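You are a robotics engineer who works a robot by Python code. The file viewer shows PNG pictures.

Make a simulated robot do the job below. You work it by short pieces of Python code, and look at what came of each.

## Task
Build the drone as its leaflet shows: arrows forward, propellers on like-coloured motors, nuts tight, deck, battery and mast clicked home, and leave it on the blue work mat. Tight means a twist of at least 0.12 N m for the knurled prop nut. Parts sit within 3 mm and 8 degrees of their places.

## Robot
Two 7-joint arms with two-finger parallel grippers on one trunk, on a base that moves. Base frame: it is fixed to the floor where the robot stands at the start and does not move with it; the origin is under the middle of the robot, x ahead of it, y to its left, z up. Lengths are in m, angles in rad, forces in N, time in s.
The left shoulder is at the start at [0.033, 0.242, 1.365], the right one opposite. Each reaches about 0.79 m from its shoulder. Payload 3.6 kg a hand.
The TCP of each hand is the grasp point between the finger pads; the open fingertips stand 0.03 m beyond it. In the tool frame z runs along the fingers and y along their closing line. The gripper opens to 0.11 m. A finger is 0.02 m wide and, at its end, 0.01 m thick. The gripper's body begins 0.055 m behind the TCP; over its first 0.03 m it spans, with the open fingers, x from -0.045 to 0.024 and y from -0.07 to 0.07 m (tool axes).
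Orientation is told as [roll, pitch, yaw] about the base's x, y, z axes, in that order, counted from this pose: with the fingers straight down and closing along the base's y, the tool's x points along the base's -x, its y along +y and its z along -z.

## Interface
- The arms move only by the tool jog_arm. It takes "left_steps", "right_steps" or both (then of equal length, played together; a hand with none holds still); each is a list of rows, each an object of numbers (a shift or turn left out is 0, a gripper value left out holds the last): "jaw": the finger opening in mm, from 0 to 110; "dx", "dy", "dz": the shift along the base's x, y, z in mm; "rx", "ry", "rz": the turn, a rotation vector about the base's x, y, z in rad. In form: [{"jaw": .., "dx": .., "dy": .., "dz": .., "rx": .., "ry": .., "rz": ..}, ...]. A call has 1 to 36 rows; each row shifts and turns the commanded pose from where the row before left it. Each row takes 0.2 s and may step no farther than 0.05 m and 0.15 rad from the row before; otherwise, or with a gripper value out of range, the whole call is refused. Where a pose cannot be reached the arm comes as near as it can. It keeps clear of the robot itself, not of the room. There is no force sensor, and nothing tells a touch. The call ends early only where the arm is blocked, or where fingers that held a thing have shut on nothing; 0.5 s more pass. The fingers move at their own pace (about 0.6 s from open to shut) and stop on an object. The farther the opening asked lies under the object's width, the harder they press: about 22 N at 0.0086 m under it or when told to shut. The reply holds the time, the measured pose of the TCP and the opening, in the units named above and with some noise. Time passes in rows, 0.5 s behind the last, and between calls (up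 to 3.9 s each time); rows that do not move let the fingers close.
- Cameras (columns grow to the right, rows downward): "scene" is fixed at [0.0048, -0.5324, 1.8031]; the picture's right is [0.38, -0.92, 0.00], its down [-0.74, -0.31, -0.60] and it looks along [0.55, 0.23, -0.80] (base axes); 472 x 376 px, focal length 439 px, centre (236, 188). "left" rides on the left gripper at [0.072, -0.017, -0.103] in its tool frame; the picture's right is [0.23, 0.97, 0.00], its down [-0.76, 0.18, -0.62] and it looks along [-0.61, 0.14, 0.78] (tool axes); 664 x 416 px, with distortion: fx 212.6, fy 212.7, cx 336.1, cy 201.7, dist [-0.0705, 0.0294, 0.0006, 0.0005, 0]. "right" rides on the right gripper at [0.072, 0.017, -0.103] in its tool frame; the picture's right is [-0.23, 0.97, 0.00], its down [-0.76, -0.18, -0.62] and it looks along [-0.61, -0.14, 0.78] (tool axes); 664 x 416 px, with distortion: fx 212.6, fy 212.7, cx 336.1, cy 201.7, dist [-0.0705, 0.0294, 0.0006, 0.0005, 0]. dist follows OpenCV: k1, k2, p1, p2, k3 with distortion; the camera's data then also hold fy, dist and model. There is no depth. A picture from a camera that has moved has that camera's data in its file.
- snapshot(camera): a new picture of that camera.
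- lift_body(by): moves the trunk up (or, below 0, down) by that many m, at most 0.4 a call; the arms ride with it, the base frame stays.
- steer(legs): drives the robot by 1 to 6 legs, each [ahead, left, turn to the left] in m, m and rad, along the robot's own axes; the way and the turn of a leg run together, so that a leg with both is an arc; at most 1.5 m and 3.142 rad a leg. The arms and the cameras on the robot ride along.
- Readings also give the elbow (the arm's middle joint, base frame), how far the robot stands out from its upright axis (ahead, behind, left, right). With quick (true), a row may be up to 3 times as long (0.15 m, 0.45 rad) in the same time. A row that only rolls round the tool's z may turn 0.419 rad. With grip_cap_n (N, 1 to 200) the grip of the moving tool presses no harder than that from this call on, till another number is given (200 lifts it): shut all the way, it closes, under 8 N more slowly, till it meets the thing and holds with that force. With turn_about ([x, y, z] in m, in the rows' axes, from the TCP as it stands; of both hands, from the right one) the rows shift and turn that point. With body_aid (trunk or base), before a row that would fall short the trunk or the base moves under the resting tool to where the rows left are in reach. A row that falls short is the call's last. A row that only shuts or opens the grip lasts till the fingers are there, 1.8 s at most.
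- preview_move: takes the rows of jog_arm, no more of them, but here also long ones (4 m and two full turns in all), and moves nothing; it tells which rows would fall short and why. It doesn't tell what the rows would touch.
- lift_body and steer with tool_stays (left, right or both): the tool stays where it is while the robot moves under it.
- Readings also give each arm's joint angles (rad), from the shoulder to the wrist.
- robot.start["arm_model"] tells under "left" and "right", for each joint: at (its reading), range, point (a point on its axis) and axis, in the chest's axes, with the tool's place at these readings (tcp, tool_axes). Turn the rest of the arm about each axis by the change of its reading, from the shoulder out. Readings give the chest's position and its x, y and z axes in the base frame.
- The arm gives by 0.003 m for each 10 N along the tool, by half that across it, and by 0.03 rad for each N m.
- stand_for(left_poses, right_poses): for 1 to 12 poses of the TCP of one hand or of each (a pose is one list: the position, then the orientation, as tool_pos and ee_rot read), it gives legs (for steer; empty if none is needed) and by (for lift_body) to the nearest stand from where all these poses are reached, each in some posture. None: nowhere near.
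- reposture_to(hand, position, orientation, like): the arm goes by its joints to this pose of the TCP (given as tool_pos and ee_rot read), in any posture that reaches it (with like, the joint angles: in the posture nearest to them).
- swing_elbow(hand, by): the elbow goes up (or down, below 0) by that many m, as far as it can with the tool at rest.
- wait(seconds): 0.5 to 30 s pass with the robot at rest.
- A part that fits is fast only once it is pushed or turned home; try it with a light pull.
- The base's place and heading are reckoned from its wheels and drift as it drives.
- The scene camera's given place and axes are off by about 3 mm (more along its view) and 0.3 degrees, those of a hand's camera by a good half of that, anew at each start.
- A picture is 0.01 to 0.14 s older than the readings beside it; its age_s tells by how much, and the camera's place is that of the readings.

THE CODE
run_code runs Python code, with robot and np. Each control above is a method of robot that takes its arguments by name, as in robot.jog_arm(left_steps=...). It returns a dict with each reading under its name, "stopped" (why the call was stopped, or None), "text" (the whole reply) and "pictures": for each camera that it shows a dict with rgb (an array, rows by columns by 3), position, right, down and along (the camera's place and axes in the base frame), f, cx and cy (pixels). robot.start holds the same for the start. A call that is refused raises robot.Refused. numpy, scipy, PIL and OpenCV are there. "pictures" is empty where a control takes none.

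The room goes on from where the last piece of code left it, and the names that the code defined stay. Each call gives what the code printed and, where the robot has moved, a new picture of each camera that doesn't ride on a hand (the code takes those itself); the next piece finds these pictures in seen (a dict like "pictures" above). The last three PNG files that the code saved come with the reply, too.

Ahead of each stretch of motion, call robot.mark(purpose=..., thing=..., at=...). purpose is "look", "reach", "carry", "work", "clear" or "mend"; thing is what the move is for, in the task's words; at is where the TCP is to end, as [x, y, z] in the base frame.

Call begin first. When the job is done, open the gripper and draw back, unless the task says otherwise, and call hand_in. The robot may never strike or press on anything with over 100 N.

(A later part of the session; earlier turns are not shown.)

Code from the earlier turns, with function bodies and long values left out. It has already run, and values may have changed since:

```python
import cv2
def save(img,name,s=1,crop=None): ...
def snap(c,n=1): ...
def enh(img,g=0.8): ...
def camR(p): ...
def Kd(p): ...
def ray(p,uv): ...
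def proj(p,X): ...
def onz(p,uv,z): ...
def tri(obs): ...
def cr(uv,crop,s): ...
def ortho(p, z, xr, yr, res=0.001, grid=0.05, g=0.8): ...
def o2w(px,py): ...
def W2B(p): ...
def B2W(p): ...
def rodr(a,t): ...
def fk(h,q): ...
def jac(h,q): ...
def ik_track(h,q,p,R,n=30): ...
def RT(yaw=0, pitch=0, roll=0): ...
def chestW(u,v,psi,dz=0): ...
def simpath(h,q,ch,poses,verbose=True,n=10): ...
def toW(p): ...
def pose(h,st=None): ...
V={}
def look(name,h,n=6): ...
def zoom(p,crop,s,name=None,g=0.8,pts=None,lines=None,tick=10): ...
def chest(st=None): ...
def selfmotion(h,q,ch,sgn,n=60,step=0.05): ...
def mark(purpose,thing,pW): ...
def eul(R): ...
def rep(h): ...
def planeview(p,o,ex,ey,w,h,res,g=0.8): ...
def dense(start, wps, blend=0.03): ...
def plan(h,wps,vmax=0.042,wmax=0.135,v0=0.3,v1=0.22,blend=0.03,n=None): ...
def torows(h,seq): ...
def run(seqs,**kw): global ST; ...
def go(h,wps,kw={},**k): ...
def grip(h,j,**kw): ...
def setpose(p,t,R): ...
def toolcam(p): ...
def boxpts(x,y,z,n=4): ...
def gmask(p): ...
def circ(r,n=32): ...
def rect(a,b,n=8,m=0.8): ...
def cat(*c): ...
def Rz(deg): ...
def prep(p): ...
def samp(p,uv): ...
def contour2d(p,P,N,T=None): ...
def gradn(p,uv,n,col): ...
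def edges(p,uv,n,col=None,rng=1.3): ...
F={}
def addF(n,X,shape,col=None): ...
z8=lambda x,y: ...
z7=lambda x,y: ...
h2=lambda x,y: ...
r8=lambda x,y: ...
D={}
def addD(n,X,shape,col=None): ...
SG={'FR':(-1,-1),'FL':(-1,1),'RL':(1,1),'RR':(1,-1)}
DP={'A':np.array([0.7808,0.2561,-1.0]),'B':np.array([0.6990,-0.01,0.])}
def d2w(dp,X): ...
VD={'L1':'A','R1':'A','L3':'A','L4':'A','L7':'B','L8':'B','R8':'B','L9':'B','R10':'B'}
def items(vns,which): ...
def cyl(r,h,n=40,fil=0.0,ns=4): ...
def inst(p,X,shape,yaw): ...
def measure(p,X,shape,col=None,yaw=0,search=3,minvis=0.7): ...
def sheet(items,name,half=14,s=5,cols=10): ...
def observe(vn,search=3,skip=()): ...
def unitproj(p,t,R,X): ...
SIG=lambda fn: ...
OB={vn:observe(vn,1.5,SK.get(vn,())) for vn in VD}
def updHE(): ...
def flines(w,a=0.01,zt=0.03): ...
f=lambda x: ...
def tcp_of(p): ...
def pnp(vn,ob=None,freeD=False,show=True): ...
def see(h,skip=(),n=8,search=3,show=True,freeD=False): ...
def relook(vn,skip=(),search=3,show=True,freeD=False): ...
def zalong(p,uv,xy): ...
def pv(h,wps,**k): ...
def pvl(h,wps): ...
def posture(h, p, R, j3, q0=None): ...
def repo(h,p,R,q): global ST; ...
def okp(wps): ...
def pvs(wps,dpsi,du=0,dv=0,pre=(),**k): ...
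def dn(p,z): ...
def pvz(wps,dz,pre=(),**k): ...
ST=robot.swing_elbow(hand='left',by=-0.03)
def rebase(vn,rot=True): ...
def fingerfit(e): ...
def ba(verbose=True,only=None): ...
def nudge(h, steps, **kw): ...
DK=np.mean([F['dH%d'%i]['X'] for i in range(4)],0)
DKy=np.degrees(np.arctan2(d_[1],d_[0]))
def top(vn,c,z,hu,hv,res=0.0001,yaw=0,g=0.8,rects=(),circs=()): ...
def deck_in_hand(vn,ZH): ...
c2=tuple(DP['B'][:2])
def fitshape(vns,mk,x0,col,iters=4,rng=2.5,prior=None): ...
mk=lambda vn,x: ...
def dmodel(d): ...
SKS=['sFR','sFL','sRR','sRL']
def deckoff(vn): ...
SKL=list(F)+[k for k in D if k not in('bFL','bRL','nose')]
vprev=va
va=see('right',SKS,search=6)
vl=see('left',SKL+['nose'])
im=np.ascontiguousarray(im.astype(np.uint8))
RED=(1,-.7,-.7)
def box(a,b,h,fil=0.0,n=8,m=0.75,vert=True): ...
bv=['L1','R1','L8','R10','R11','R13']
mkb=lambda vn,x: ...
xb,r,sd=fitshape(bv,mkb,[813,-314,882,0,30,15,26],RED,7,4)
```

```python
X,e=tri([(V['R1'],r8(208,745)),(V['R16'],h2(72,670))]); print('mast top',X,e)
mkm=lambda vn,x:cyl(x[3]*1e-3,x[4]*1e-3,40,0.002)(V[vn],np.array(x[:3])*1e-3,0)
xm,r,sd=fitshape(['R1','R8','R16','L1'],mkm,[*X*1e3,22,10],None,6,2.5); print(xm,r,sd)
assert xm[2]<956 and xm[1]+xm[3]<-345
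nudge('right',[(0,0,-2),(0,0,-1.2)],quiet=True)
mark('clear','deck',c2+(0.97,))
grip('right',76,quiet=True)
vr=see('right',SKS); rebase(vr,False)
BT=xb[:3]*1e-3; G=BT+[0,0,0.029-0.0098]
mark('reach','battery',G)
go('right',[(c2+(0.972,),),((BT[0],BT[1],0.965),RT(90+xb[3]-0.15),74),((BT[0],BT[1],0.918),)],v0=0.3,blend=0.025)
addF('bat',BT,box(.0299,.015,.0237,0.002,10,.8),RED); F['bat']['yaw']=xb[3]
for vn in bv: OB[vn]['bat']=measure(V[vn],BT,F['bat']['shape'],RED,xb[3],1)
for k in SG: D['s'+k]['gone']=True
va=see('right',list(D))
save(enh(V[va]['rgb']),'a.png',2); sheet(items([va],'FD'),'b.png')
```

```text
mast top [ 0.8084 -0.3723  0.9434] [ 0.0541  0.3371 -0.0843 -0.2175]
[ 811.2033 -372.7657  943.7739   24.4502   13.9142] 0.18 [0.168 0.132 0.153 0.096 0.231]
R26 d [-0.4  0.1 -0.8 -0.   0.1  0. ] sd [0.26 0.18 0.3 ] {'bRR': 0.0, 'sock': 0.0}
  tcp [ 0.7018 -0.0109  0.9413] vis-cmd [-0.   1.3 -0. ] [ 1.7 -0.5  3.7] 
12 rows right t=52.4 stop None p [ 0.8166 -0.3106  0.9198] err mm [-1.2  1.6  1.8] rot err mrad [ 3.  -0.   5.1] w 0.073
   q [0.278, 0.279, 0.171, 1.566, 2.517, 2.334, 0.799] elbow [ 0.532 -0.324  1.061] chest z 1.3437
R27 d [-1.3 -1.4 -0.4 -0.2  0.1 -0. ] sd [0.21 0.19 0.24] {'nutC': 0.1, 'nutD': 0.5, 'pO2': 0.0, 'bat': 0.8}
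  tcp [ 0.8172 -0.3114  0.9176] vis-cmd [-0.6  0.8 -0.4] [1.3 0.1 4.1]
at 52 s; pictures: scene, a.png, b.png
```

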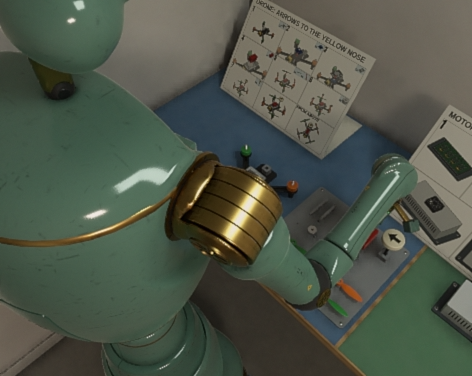

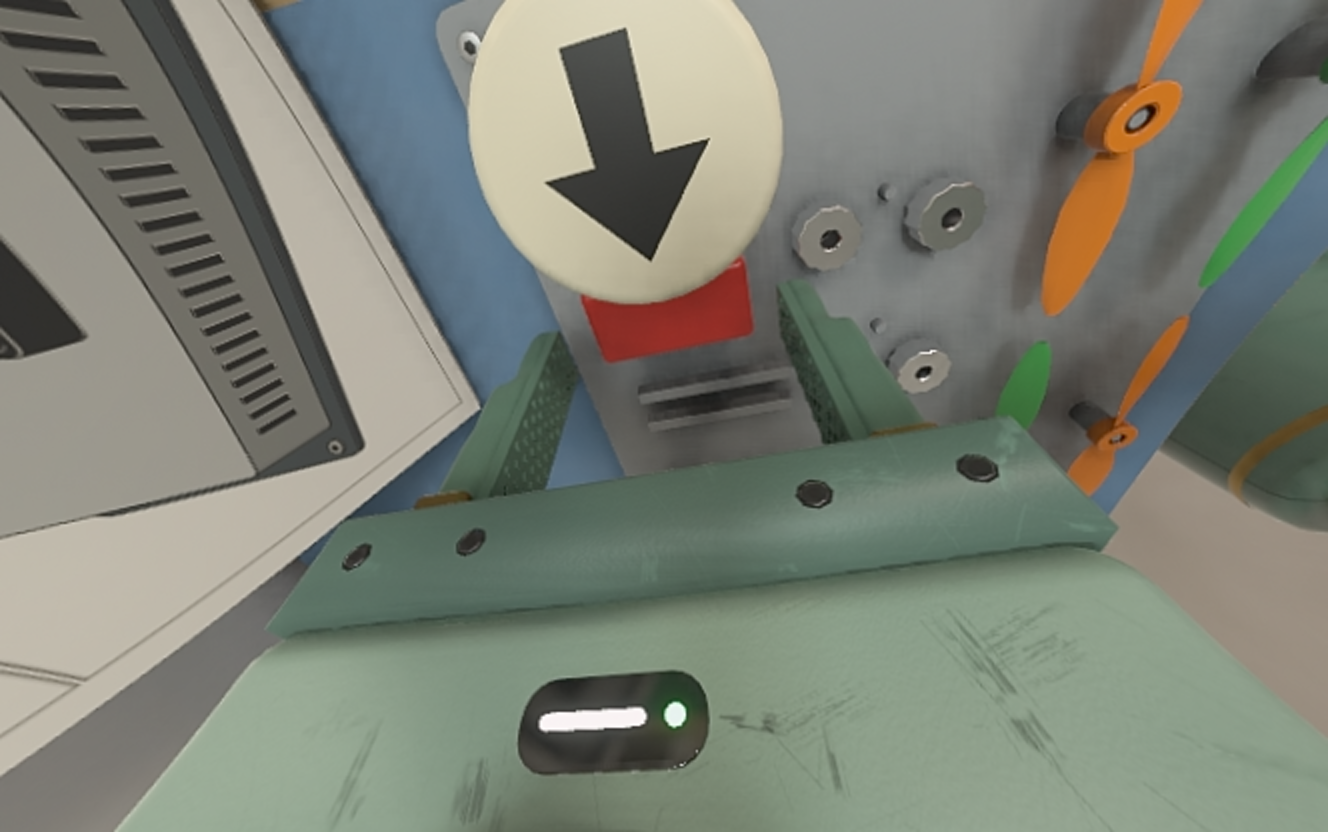

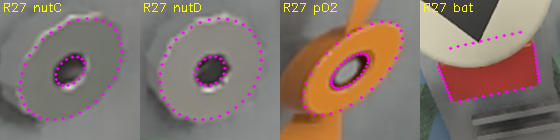

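```python
OB[va].pop('bat'); pnp(va); rebase(va,False); VMAST=va
go('right',[(G,RT(90+xb[3]-0.2),70)],vmax=0.014)
grip('right',48)
vg=see('right',list(D)+['bat'])
ZB=tcp_of(V[vg])[0][2]-BT[2]; print('battery top below TCP',ZB)
assert 0.056<ST['right_width']<0.062
F['bat']['gone']=True
mark('carry','battery',c2+(0.9545,))
go('right',[((G[0],G[1]+0.005,0.975),),((c2[0]+.03,c2[1]-.08,0.987),),(c2+(0.985,),RT(90+DP['B'][2]-0.2)),(c2+(0.971,),)],v0=0.25,blend=0.03)
CUR='C'; DP['C']=DP['B'].copy()
va=see('right')
save(enh(V[va]['rgb']),'a.png',2); sheet(items([va],'FD'),'b.png'); zoom(va,(215,90,455,220),6,'c.png',0.6)
```

```text
R27 d [-1.3 -1.4 -0.4 -0.2  0.   0.3] sd [0.25 0.2  0.29] {'nutC': 0.2, 'nutD': 0.4, 'pO2': 0.0}
4 rows right t=53.6 stop None p [ 0.8187 -0.3113  0.899 ] err mm [1.  0.9 1.4] rot err mrad [ 4. -0.  6.] w 0.0699
   q [0.288, 0.197, 0.257, 1.504, 2.466, 2.244, 0.759] elbow [ 0.528 -0.309  1.052] chest z 1.3437
1 rows right t=54.1 stop None p [ 0.8183 -0.3126  0.8984] err mm [ 0.6 -0.4  0.8] rot err mrad [ 4. -0.  6.] w 0.0595
   q [0.286, 0.197, 0.258, 1.506, 2.468, 2.243, 0.759] elbow [ 0.528 -0.309  1.052] chest z 1.3436
R28 d [-0.7 -1.8 -0.5 -0.2 -0.1  0.3] sd [0.2  0.18 0.22] {'nutC': 0.2, 'nutD': 0.2, 'pO2': 0.1}
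  tcp [ 0.8173 -0.3145  0.8971] vis-cmd [-0.5 -2.3 -0.5] [ 1.3 -3.   3.1] 
battery top below TCP 0.01872540561011049
13 rows right t=57.2 stop None p [ 0.7012 -0.0089  0.9726] err mm [-1.3  1.2  1.6] rot err mrad [ 4.  -0.   6.7] w 0.0595
   q [0.422, 0.066, -0.653, 1.777, 2.278, 2.73, 1.401] elbow [ 0.549 -0.236  1.06 ] chest z 1.3435
R29 d [-1.2  0.7 -0.5  0.1  0.2  0.1] sd [0.21 0.18 0.2 ] {'bRR': 0.0, 'sock': 0.1, 'nose': 0.0}
  tcp [ 0.7033 -0.0099  0.9715] vis-cmd [0.8 0.2 0.5] [ 0.8 -1.1  6. ]
at 57 s; pictures: scene, a.png, b.png, c.png
```

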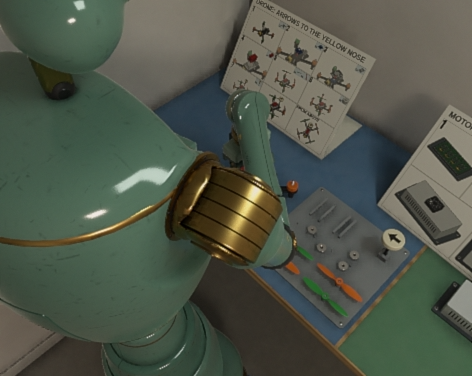

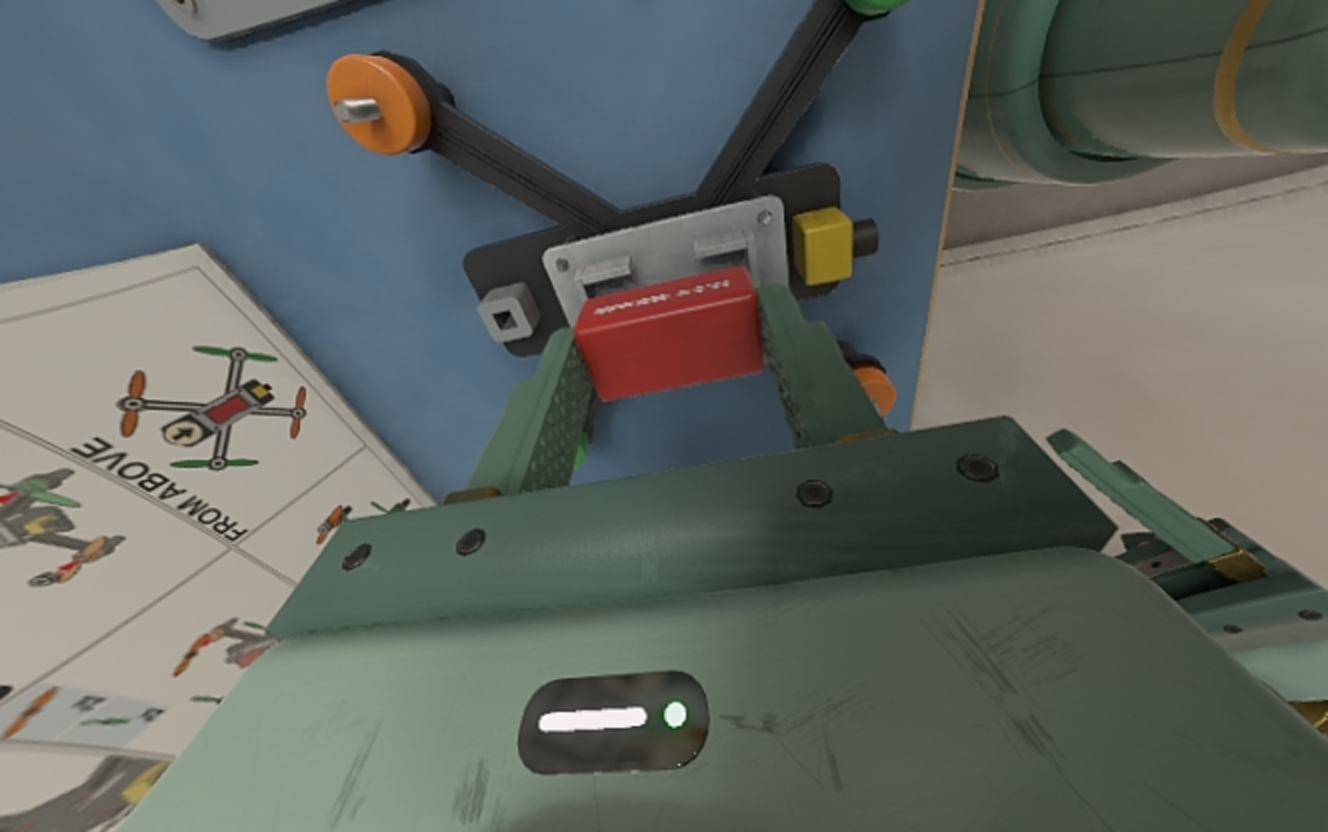

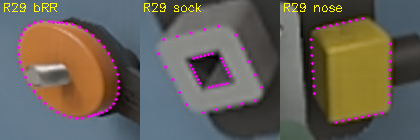

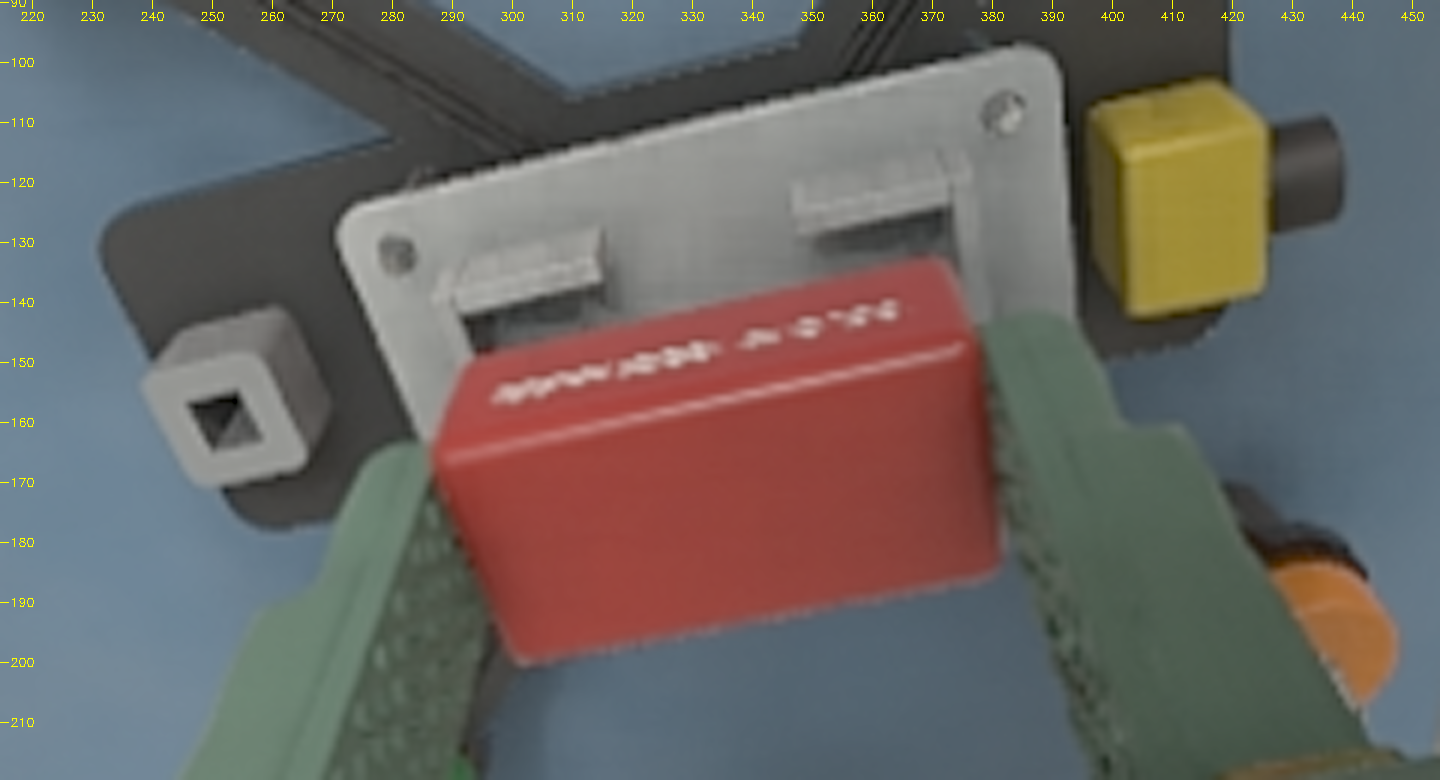

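```python
def nomask(vn):
    prep(V[vn]); q=dict(V[vn]); q['mask']=q['mask']*0; return q
def batfit(vn,show=None,zs=0.3):
    q=nomask(vn); t,R=tcp_of(V[vn]); sh=box(.0299,.015,.0237,0.002,14,.8)
    mk=lambda _,x:sh(q,np.array(x[:3])*1e-3,x[3])
    x,r,sd=fitshape([q],mk,[*((t+R@[-.002,0,ZB])*1e3),-0.3],RED,6,3,prior=[10,10,zs,10])
    dp=DP[VD[vn]]; shd=box(.046,.028,.003,0.0,16,.8)
    def mkd(_,y):
        P,N,T=shd(V[vn],np.array([y[0],y[1],911.2])*1e-3,y[2]); k=(P[:,1]<dp[1]-0.008); return P[k],N[k],T[k]
    y,r2,sd2=fitshape([vn],mkd,[dp[0]*1e3,dp[1]*1e3,dp[2]],(1,1,1),4,1.5)
    print('battery',x.round(2),r,'deck',y.round(2),r2,'frame',(dp*[1e3,1e3,1]).round(2),'frame-battery',(dp*[1e3,1e3,1]-x[[0,1,3]]).round(2),'bottom over floor %.2f'%(x[2]-24-911.2),'in hand',(R.T@(x[:3]*1e-3-t)*1e3).round(2))
    if show: zoom(vn,(255,90,415,215),8,show,0.6,pts=np.r_[mk(0,x)[0],mkd(0,y)[0]])
    return x,y
x,y=batfit(va,'a.png')
```

```text
battery [703.56  -7.83 952.96  -0.35] 0.21 deck [702.55  -9.69  -0.42] 0.13 frame [702.59  -9.93  -0.39] frame-battery [-0.96 -2.1  -0.04] bottom over floor 17.76 in hand [-2.04 -0.19 18.57]
at 57 s; pictures: a.png
```

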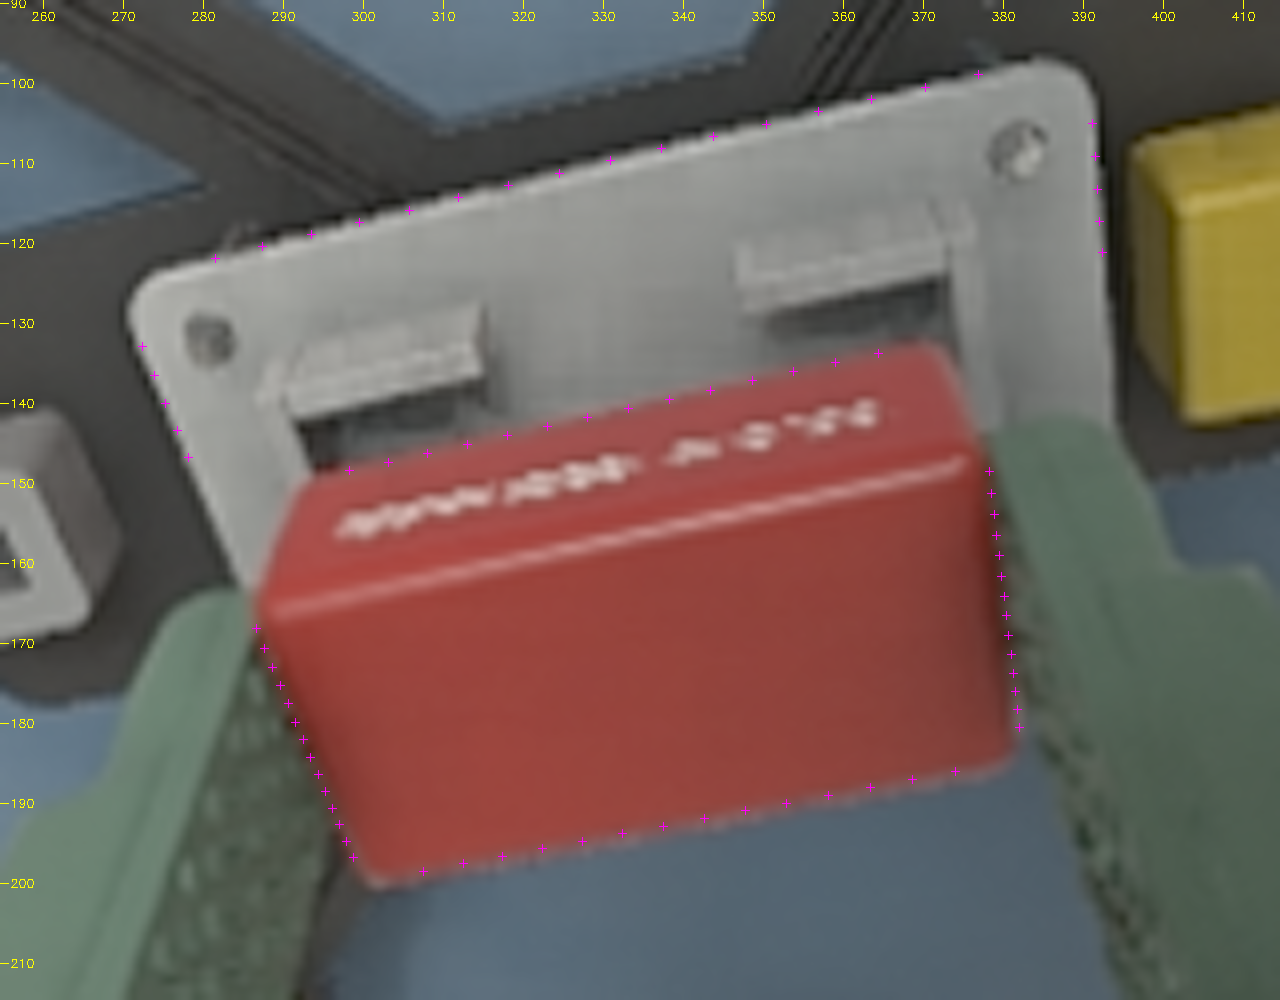

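```python
nudge('right',[(-0.96,-2.0,-2.5),(0,0,-2.3)])
va=see('right'); x,y=batfit(va)
```

```text
2 rows right t=57.9 stop None p [ 0.7014 -0.0109  0.9666] err mm [-0.1  1.2  0.4] rot err mrad [2.  1.  3.7] w 0.0595
   q [0.398, 0.061, -0.635, 1.775, 2.276, 2.702, 1.4] elbow [ 0.543 -0.234  1.062] chest z 1.3435
R30 d [-0.8  1.1 -0.8  0.   0.1  0.4] sd [0.2  0.18 0.19] {'bRR': 0.1, 'sock': 0.1, 'nose': 0.1}
  tcp [ 0.7022 -0.0131  0.9654] vis-cmd [ 0.7 -1.  -0.8] [2.9 0.1 5. ] 
battery [702.34 -10.97 946.78   0.15] 0.27 deck [702.64  -9.77  -0.39] 0.13 frame [702.59  -9.93  -0.39] frame-battery [ 0.26  1.04 -0.55] bottom over floor 11.58 in hand [-2.09 -0.09 18.67]
at 58 s; pictures: scene
```

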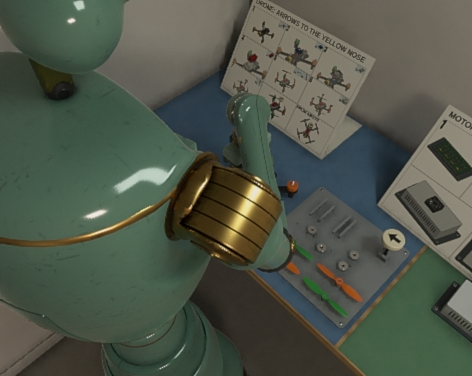

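```python
nudge('right',[(0.2,0.8,-1.0,-0.15),(0,0,-3),(0,0,-3.5),(0,0,-3.5)])
va=see('right'); x,y=batfit(va,'a.png')
```

```text
4 rows right t=59.0 stop None p [ 0.7009 -0.0125  0.9592] err mm [-0.8 -1.2  4. ] rot err mrad [ 4.  -0.1 -0.7] w 0.0595
   q [0.377, 0.035, -0.611, 1.754, 2.269, 2.656, 1.408] elbow [ 0.537 -0.227  1.056] chest z 1.3442
R31 d [ 0.2  1.  -0.2  0.1  0.1 -0.2] sd [0.2  0.17 0.18] {'bRR': 0.0, 'sock': 0.1, 'nose': 0.1}
  tcp [ 0.7023 -0.0118  0.9583] vis-cmd [ 0.5 -0.4  3.1] [ 3.  -2.1  0.4] 
battery [702.64  -8.88 939.29  -0.99] 0.1 deck [702.58  -9.82  -0.39] 0.09 frame [702.59  -9.93  -0.39] frame-battery [-0.04 -1.05  0.6 ] bottom over floor 4.09 in hand [-2.85 -0.27 19.05]
at 59 s; pictures: scene, a.png
```

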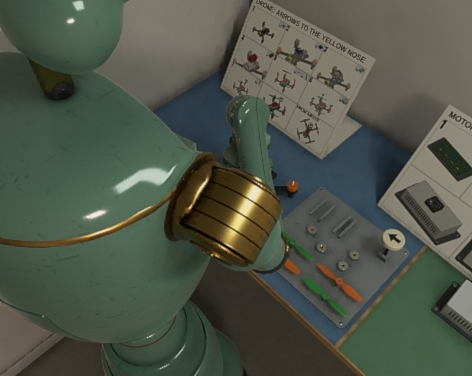

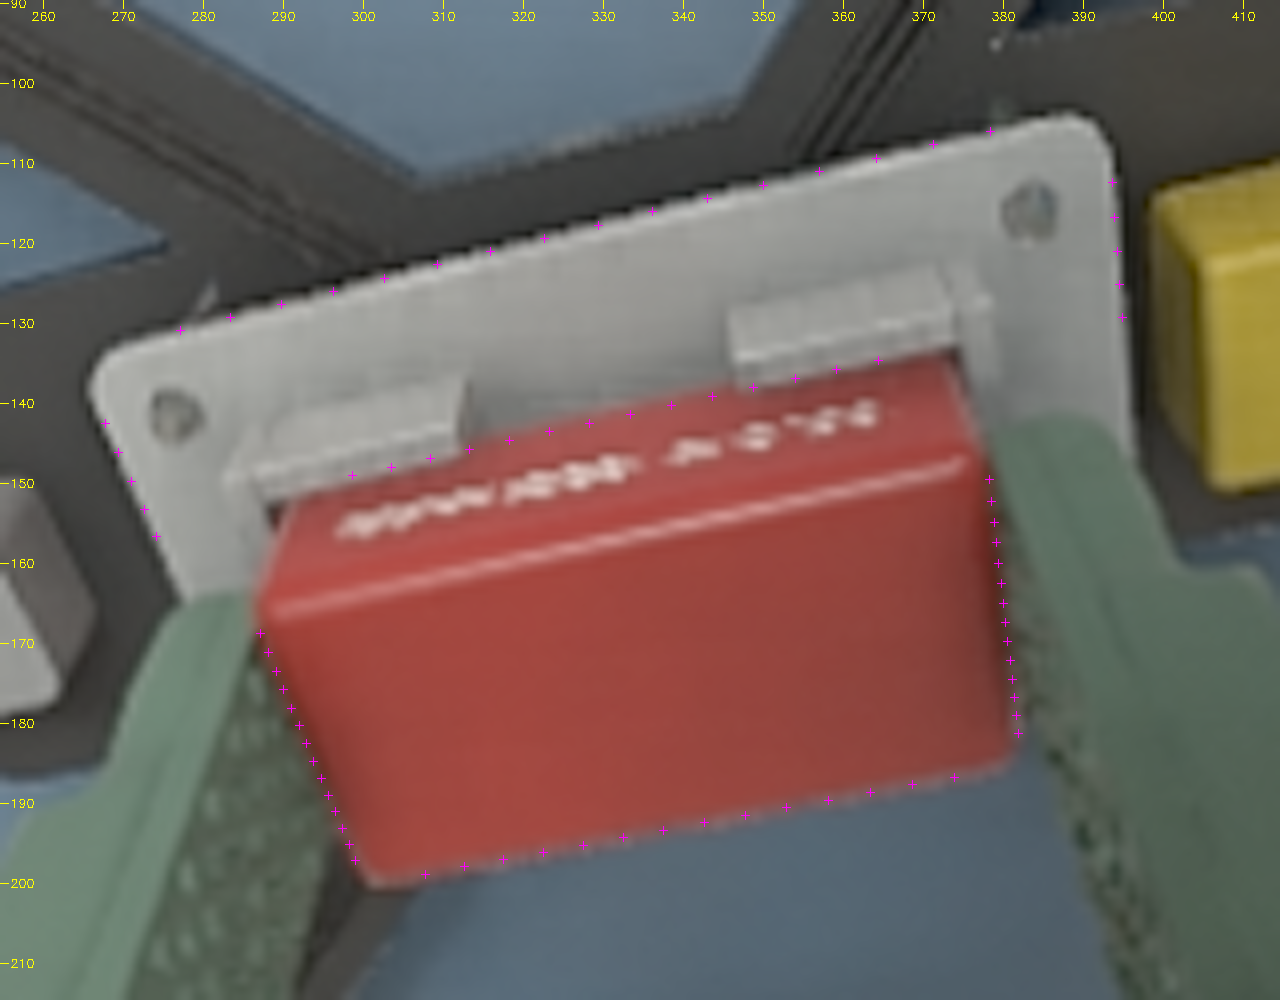

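```python
mark('work','battery',c2+(0.954,))
nudge('right',[(0,0,-2.5),(0,0,-2.5),(0,0,-2.5)])
va=see('right'); x,y=batfit(va,'a.png')
vl=see('left',SKL+['nose','bat']); save(zoom(vl,(280,110,390,190),10)[::-1,::-1],'c.png')
```

```text
3 rows right t=60.0 stop None p [ 0.7023 -0.0109  0.9544] err mm [0.5 0.5 6.7] rot err mrad [ 4.  -1.1 -0.7] w 0.0595
   q [0.363, 0.021, -0.597, 1.742, 2.267, 2.628, 1.41] elbow [ 0.529 -0.222  1.057] chest z 1.344
R32 d [-0.1 -0.4 -0.4 -0.2 -0.   0.4] sd [0.19 0.17 0.17] {'bRR': 0.1, 'sock': 0.1, 'nose': 0.1}
  tcp [ 0.7022 -0.0117  0.9541] vis-cmd [ 0.5 -0.3  6.4] [ 3.  -3.8 -1. ] 
battery [702.55  -9.08 935.32  -1.  ] 0.16 deck [702.5   -9.73  -0.49] 0.11 frame [702.59  -9.93  -0.39] frame-battery [ 0.04 -0.85  0.61] bottom over floor 0.12 in hand [-2.54 -0.23 18.8 ]
L15 d [ 0.8  1.3 -1.6  0.2  0.2  0.2] sd [0.86 0.74 0.31] {'bFL': 0.1}
  tcp [0.5396 0.1487 0.939 ] vis-cmd [-0.2  0.5  0.4] [-0.   0.1  1.6]
at 60 s; pictures: scene, a.png, c.png
```

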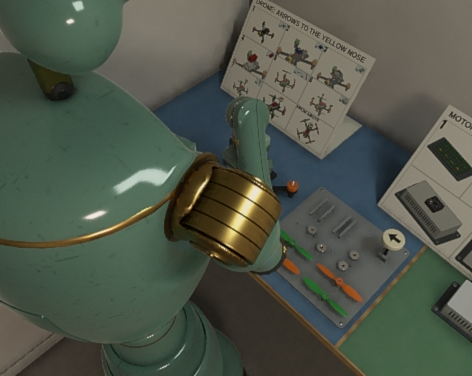

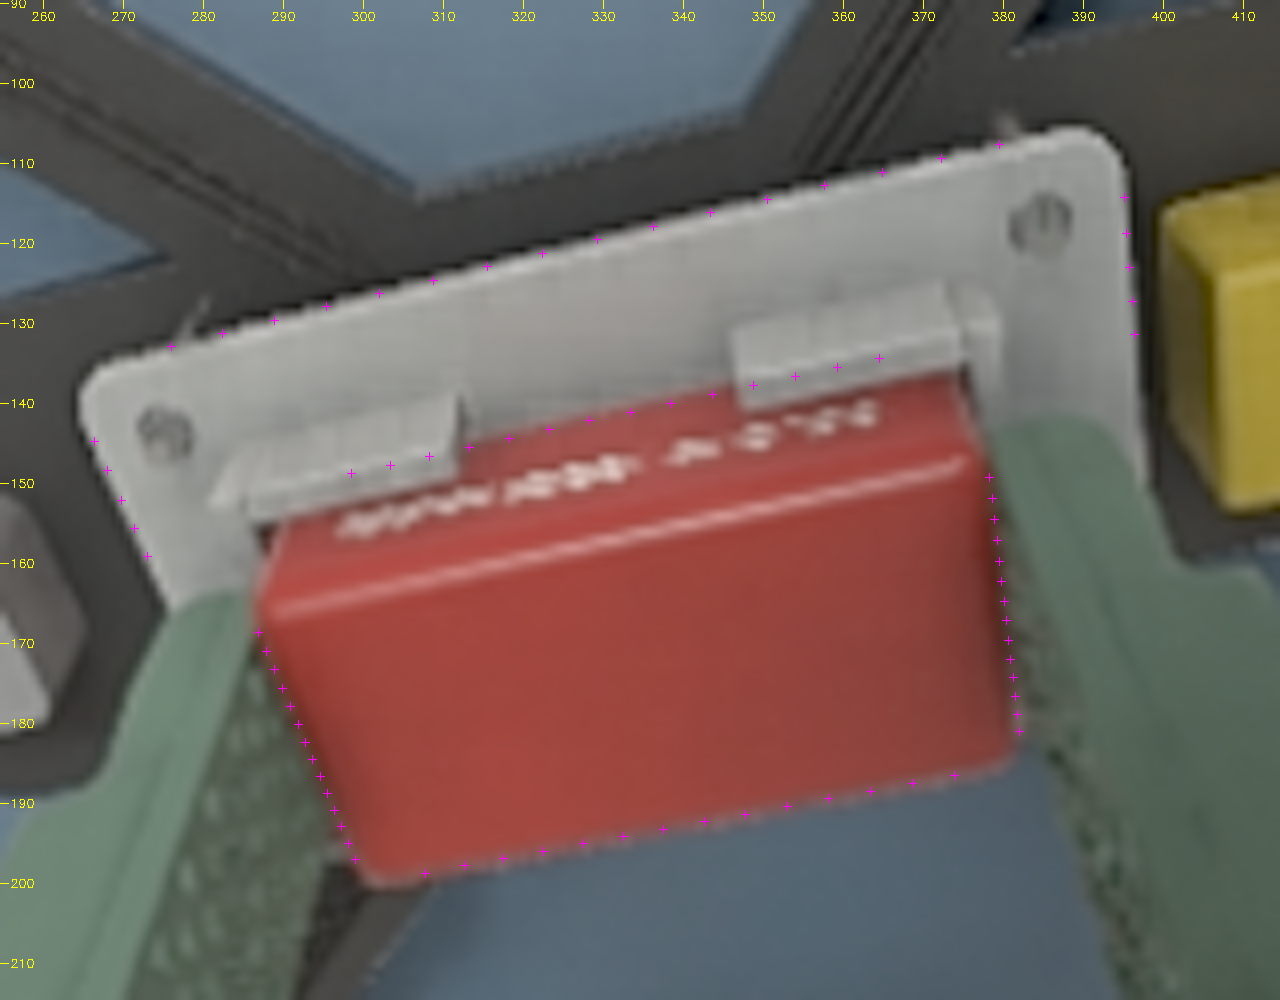

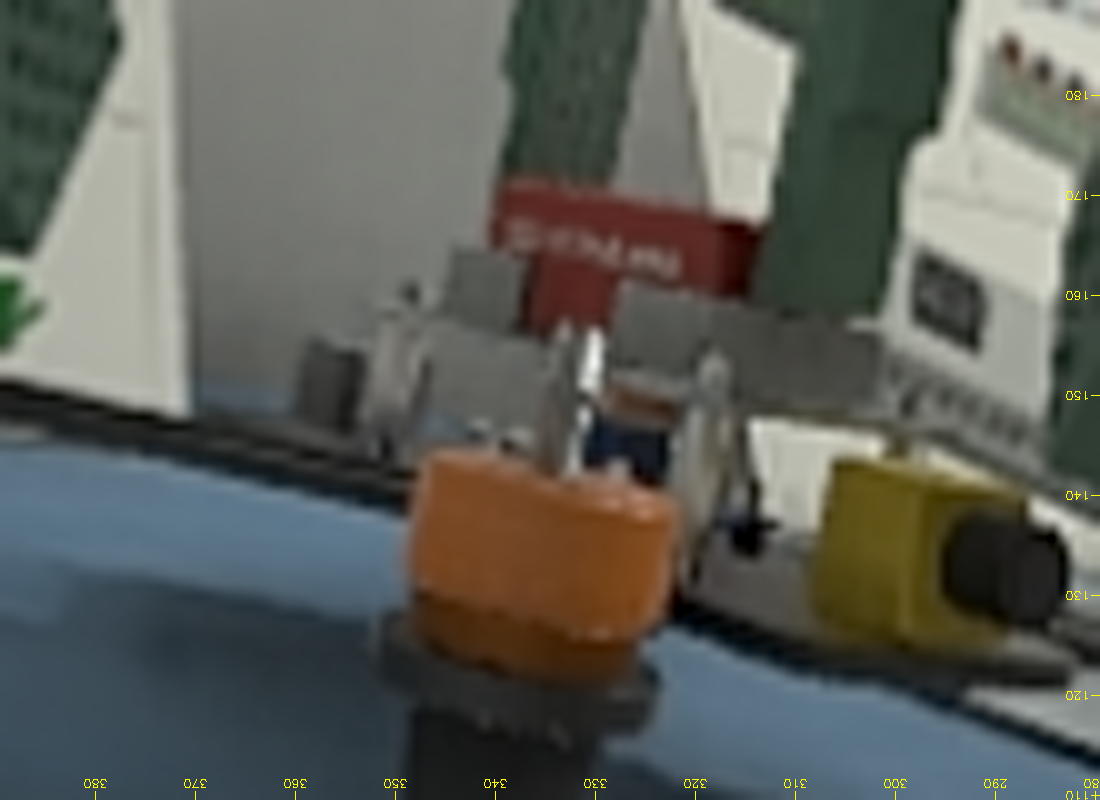

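```python
vprev=va; vlp=vl
nudge('right',[(0,0,4),(0,0,4),(0,0,2.5)])
va=see('right',search=6)
print({n:(OB[va][n][0]-OB[vprev][n][0]).round(2) for n in OB[va] if n in OB[vprev]})
vl=see('left',SKL+['nose','bat'],show=False); save(np.hstack([zoom(v,(290,80,380,190),7)[::-1,::-1] for v in (vlp,vl)]),'c.png')
# propeller directions from the stored pictures
def propdir(vn,X,col):
    im=planeview(vn,np.array(X)+[0.075,0.075,-0.004],(0,-1,0),(-1,0,0),0.15,0.15,0.0005,1.0)
    r_,g_,b_=im[...,0],im[...,1],im[...,2]
    m=((g_>1.18*r_)&(g_>1.18*b_)) if col=='G' else ((r_>1.25*g_)&(r_>1.5*b_))
    n,lab=cv2.connectedComponents(cv2.morphologyEx(m.astype(np.uint8),cv2.MORPH_CLOSE,np.ones((5,5),np.uint8)))
    k=np.bincount(lab[135:165,135:165].ravel(),minlength=n); k[0]=0; m=lab==k.argmax()
    i,j=np.nonzero(m); P=np.c_[0.075-i*0.0005,0.075-j*0.0005]; P=P[np.linalg.norm(P,axis=1)>0.02]
    w,vv=np.linalg.eigh(P.T@P); return round(float(np.degrees(np.arctan2(vv[1,1],vv[0,1]))%180),1),round(float(np.abs(P@vv[:,1]).max()),4)
for n in ['pG1','pO1','pO2','pG2']: print(n,[propdir(v,F[n]['X'],n[1]) for v in ('R1','R8')])
X=F['pO1']['X']; zoom('R11',(560,155,645,210),12,'a.png',lines=[X+circ(.008)[0]-[0,0,d] for d in (0,0.008)]+[X+circ(.005)[0]-[0,0,.0226]])
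X=F['nutA']['X']; zoom('L7',(20,125,110,180),12,'b.png',lines=[X+circ(.011)[0]-[0,0,d] for d in (0,0.0135)])
```

```text
3 rows right t=60.8 stop None p [ 0.702  -0.0104  0.9582] err mm [ 0.2  0.9 -0. ] rot err mrad [ 3.  -0.  -0.7] w 0.0595
   q [0.374, 0.033, -0.609, 1.754, 2.26, 2.662, 1.403] elbow [ 0.532 -0.228  1.053] chest z 1.3424
R33 d [-0.6 -0.7 -4.3 -0.2  0.2  0.4] sd [0.19 0.17 0.18] {'bRR': 0.1, 'sock': 0.1, 'nose': 0.2}
  tcp [ 0.7023 -0.0115  0.9544] vis-cmd [ 0.6 -0.2 -3.8] [ 0.4 -1.5 -0.5] 
{'bRR': array([ 0.16, -0.08]), 'sock': array([ 0. , -0.1]), 'nose': array([-0.11, -0.08])}
L16 no landmarks
pG1 [(58.8, 0.103), (58.7, 0.1031)]
pO1 [(89.7, 0.0645), (89.7, 0.0645)]
pO2 [(89.7, 0.0645), (89.7, 0.0645)]
pG2 [(89.6, 0.065), (89.5, 0.065)]
at 61 s; pictures: scene, c.png, a.png, b.png
```

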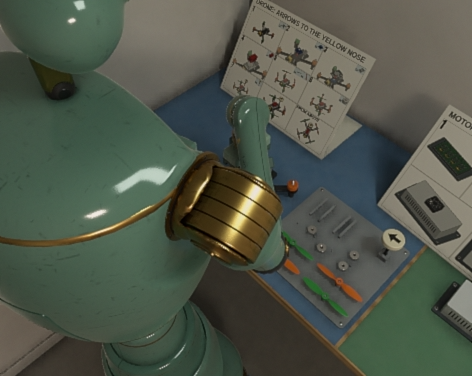

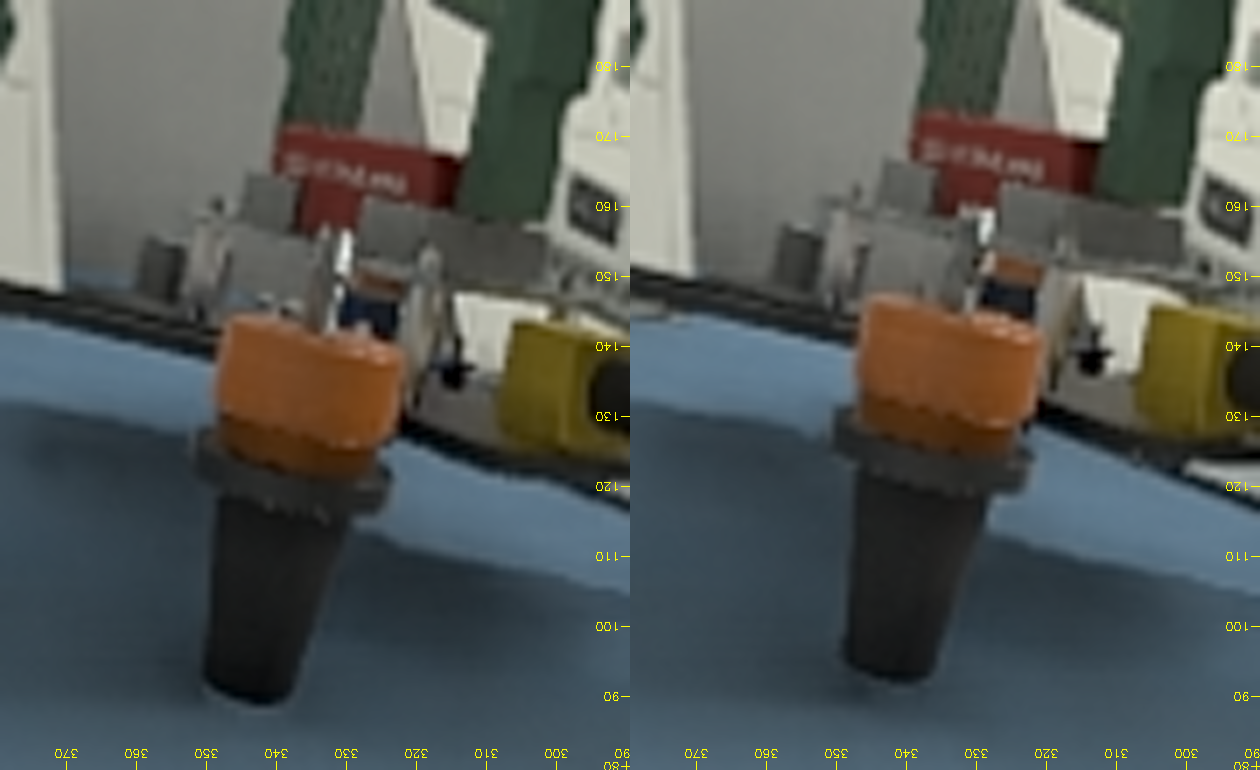

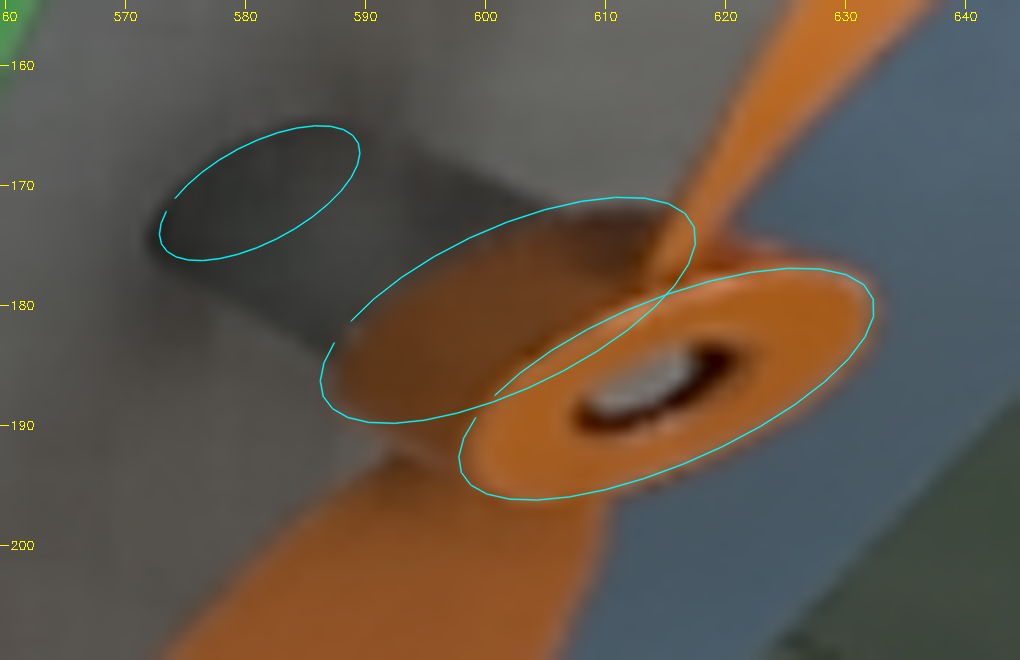

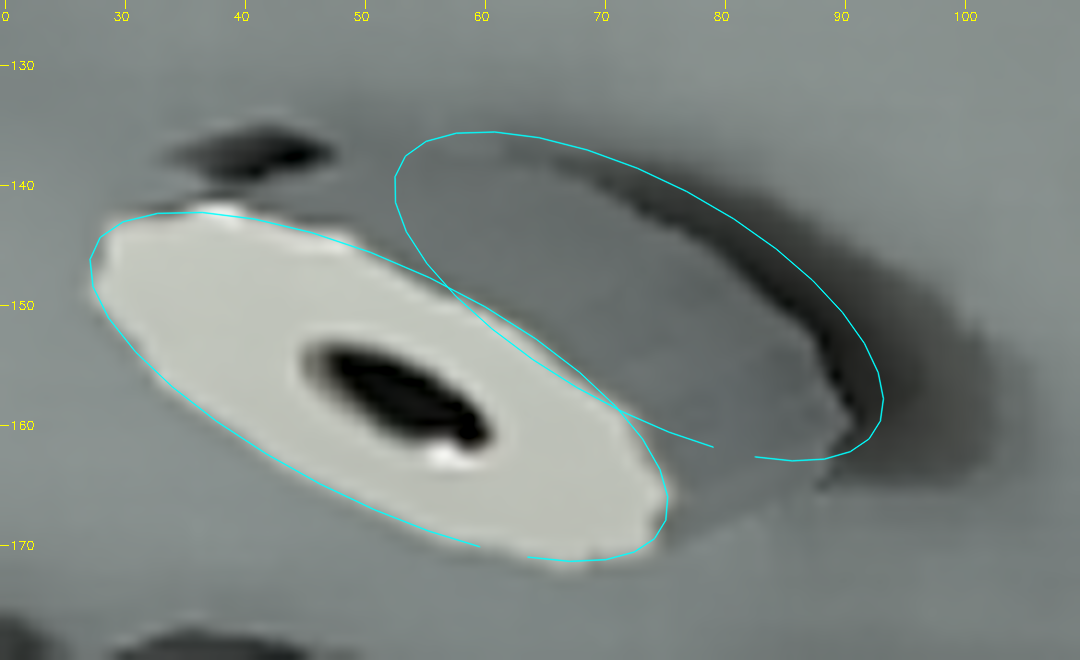

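```python
nudge('right',[(0,0,-2.5),(0,0,-1.5)],quiet=True)
mark('clear','battery',c2+(0.98,))
grip('right',68,quiet=True)
vr=see('right')
ZT=0.029
def pickgo(n,yaw,zg,pre,jaw,thing,zc=0.975,zh=0.02):
    X=F[n]['X']; G=np.array([X[0],X[1],zg]); mark('reach',thing,G)
    go('right',pre+[((X[0],X[1],min(zc,0.955)),RT(yaw),jaw),((X[0],X[1],zg+zh),)],v0=0.3,blend=0.025)
    return G
CUR='D'; DP['D']=DP['C'].copy()
G=pickgo('pG1',89.5,0.899,[(c2+(0.982,),None,68),((c2[0]-.008,c2[1]-.06,0.98),None,64)],30,'green propeller')
va=see('right',['sock','nose'])
print(propdir(va,F['pG1']['X'],'G'),propdir('R13',F['pG1']['X'],'G'))
save(enh(V[va]['rgb']),'a.png',2); sheet(items([va],'FD'),'b.png')
```

```text
R34 d [-0.1 -0.5 -1.  -0.2  0.1 -0.1] sd [0.19 0.17 0.17] {'bRR': 0.0, 'sock': 0.1, 'nose': 0.0}
  tcp [ 0.702  -0.0123  0.9542] vis-cmd [ 0.2 -0.9  0. ] [ 3.  -1.8  0. ] 
9 rows right t=64.5 stop None p [ 0.6744 -0.2007  0.9206] err mm [0.4 0.1 1.6] rot err mrad [ 7.  -1.1  2.1] w 0.0302
   q [-0.061, 0.291, -0.183, 2.084, 2.478, 2.454, 1.201] elbow [ 0.434 -0.347  1.041] chest z 1.3427
R35 d [ 0.5  0.1 -0.  -0.1  0.  -0.1] sd [0.17 0.17 0.24] {'nutA': 0.2, 'nutB': 0.1, 'pG1': 0.2, 'pO1': 0.1}
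  tcp [ 0.6742 -0.2017  0.9191] vis-cmd [ 0.2 -0.8  0.1] [ 6.  -1.   4.4] 
(89.0, 0.0645) (89.4, 0.065)
at 65 s; pictures: scene, a.png, b.png
```

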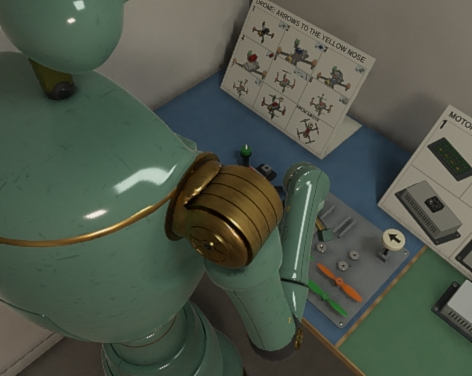

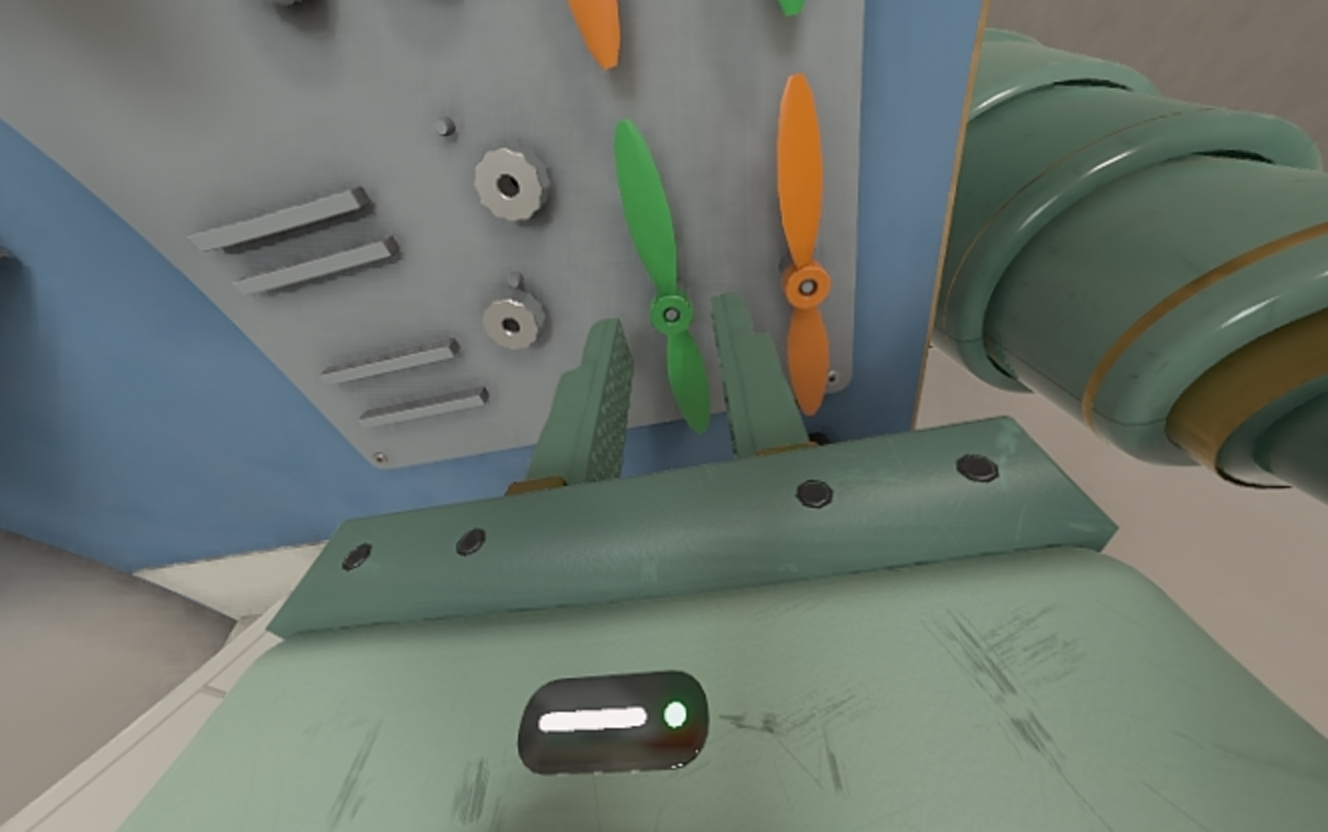

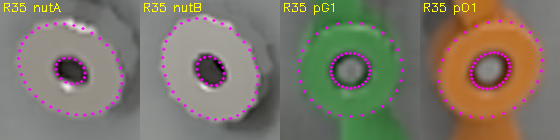

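```python
HELD=[]
_gm=gmask
def gmask(p):
    m=_gm(p)
    if p['hand']=='right':
        q=toolcam(p)
        for b in p.setdefault('held',list(HELD)):
            m2=np.zeros_like(m); cv2.fillConvexPoly(m2,cv2.convexHull(np.round(proj(q,b)).astype(np.int32)),1); m|=cv2.dilate(m2,np.ones((3,3),np.uint8))
    return m
def inhand(vn,n,Z):
    q=toolcam(nomask(vn)); P,N=F[n]['shape']; r=np.linalg.norm(P,axis=1); k=(r<0.005)|(np.abs(P[:,1])<0.8*r)
    m=measure(q,np.array([0,0,Z]),(P[k],N[k]),F[n]['col'],0,4); return onz(q,m[0],Z),m[1]
def motor(k): return d2w(DP[CUR],D['b'+k]['X'])
def take_prop(n,G,yaw):
    global ZP,HELD
    rebase(va,False)
    go('right',[(G,RT(yaw),26)],vmax=0.014,kw=dict(quiet=True))
    grip('right',10)
    vg=see('right',['sock','nose',n]); ZP=tcp_of(V[vg])[0][2]-F[n]['X'][2]
    print('hub top below TCP',ZP,inhand(vg,n,ZP))
    assert 0.0125<ST['right_width']<0.0175
    F[n]['gone']=True
    HELD=[np.array([(x,s*w,ZP+z) for x,w in [(-.066,.005),(-.035,.010),(0,.008),(.035,.010),(.066,.005)] for s in (-1,1) for z in (0,.007)])]
    return vg
def carry(G,k,yaw,zh,zc=0.977,via=(),lift=0.022,**kw):
    M=motor(k)
    go('right',[(G+[0,0,lift],),((G[0],G[1],zc-0.015),)]+list(via)+[((M[0],M[1],zc),RT(yaw)),((M[0],M[1],zh),)],v0=0.18,blend=0.02,**kw)
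def seeM(k,skip=(),show=True):
    vn=see('right',skip,show=False); p=V[vn]
    for it in range(2):
        for kk in SG:
            n='b'+kk
            if n in skip or D[n].get('gone'): continue
            m=measure(p,motor(kk),D[n]['shape'],D[n]['col'],0,2 if it==0 else 1,0.25 if kk==k else 0.5)
            if m is not None and m[1]>0.13: OB[vn][n]=m
        pnp(vn,show=show and it==1)
    return vn
def offM(vn,k,n,Z,h,img='a.png'):
    t,R=tcp_of(V[vn]); c,q=inhand(vn,n,Z); cw=t+R@c; M=motor(k); o=(M-cw)*1e3
    print('tcp',t,'vis-cmd',((t-V[vn]['cmd'][0])*1e3).round(1),'in hand',(c*1e3).round(2),'q %.2f'%q,'shaft-hole',o[:2].round(2),'bottom over bell %.2f'%(-o[2]-h*1e3))
    if img: zoom(vn,(285,115,385,205),9,img,0.7,pts=np.r_[inst(V[vn],M,D['b'+k]['shape'],0)[0],cw+F[n]['shape'][0]],lines=[[M,M+[0,0,.0165]]])
    return o[0],o[1],-o[2]-h*1e3
vg=take_prop('pG1',G,89.3)
M=motor('RL'); mark('carry','green propeller',M+[0,0,0.007+ZP])
carry(G,'RL',134.5,M[2]+0.0165+0.007+ZP+0.005,via=[((0.70,-0.13,0.978),RT(100))])
va=seeM('RL',['nose','bFR']); o=offM(va,'RL','pG1',ZP,0.007)
save(enh(V[va]['rgb']),'b.png',2); sheet(items([va],'FD'),'c.png')
```

```text
1 rows right t=66.7 stop None p [ 0.6739 -0.2006  0.9004] err mm [-0.1  0.3  1.4] rot err mrad [ 4.   2.  -0.4] w 0.0151
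   q [-0.084, 0.236, -0.157, 2.026, 2.494, 2.349, 1.22] elbow [ 0.421 -0.334  1.037] chest z 1.3426
R36 d [-1.3 -0.2 -0.8 -0.1  0.4 -0.2] sd [0.16 0.15 0.21] {'nutA': 0.3, 'nutB': 0.1, 'pO1': 0.2}
  tcp [ 0.6743 -0.2009  0.8986] vis-cmd [ 0.3 -0.1 -0.4] [7.2 0.5 0.3] 
hub top below TCP 0.02152556034401354 (array([ 0.0004, -0.0001,  0.0215]), np.float64(0.6532126019599195))
12 rows right t=69.5 stop None p [0.7888 0.0751 0.9517] err mm [ 0.4  0.4 -0.7] rot err mrad [ 2.9  2.8 -2.3] w 0.0151
   q [0.695, -0.213, -0.529, 1.096, 2.539, 2.189, 0.859] elbow [ 0.591 -0.136  1.12 ] chest z 1.3428
R37 d [ 1.3 -0.8 -0.2 -0.1 -0.1  0. ] sd [0.33 0.22 0.96] {'sock': 0.0}
tcp [0.789  0.074  0.9513] vis-cmd [ 0.6 -0.7 -1.1] in hand [ 0.35 -0.27 21.53] q 0.32 shaft-hole [-1.    0.67] bottom over bell 20.42
at 70 s; pictures: scene, a.png, b.png, c.png
```

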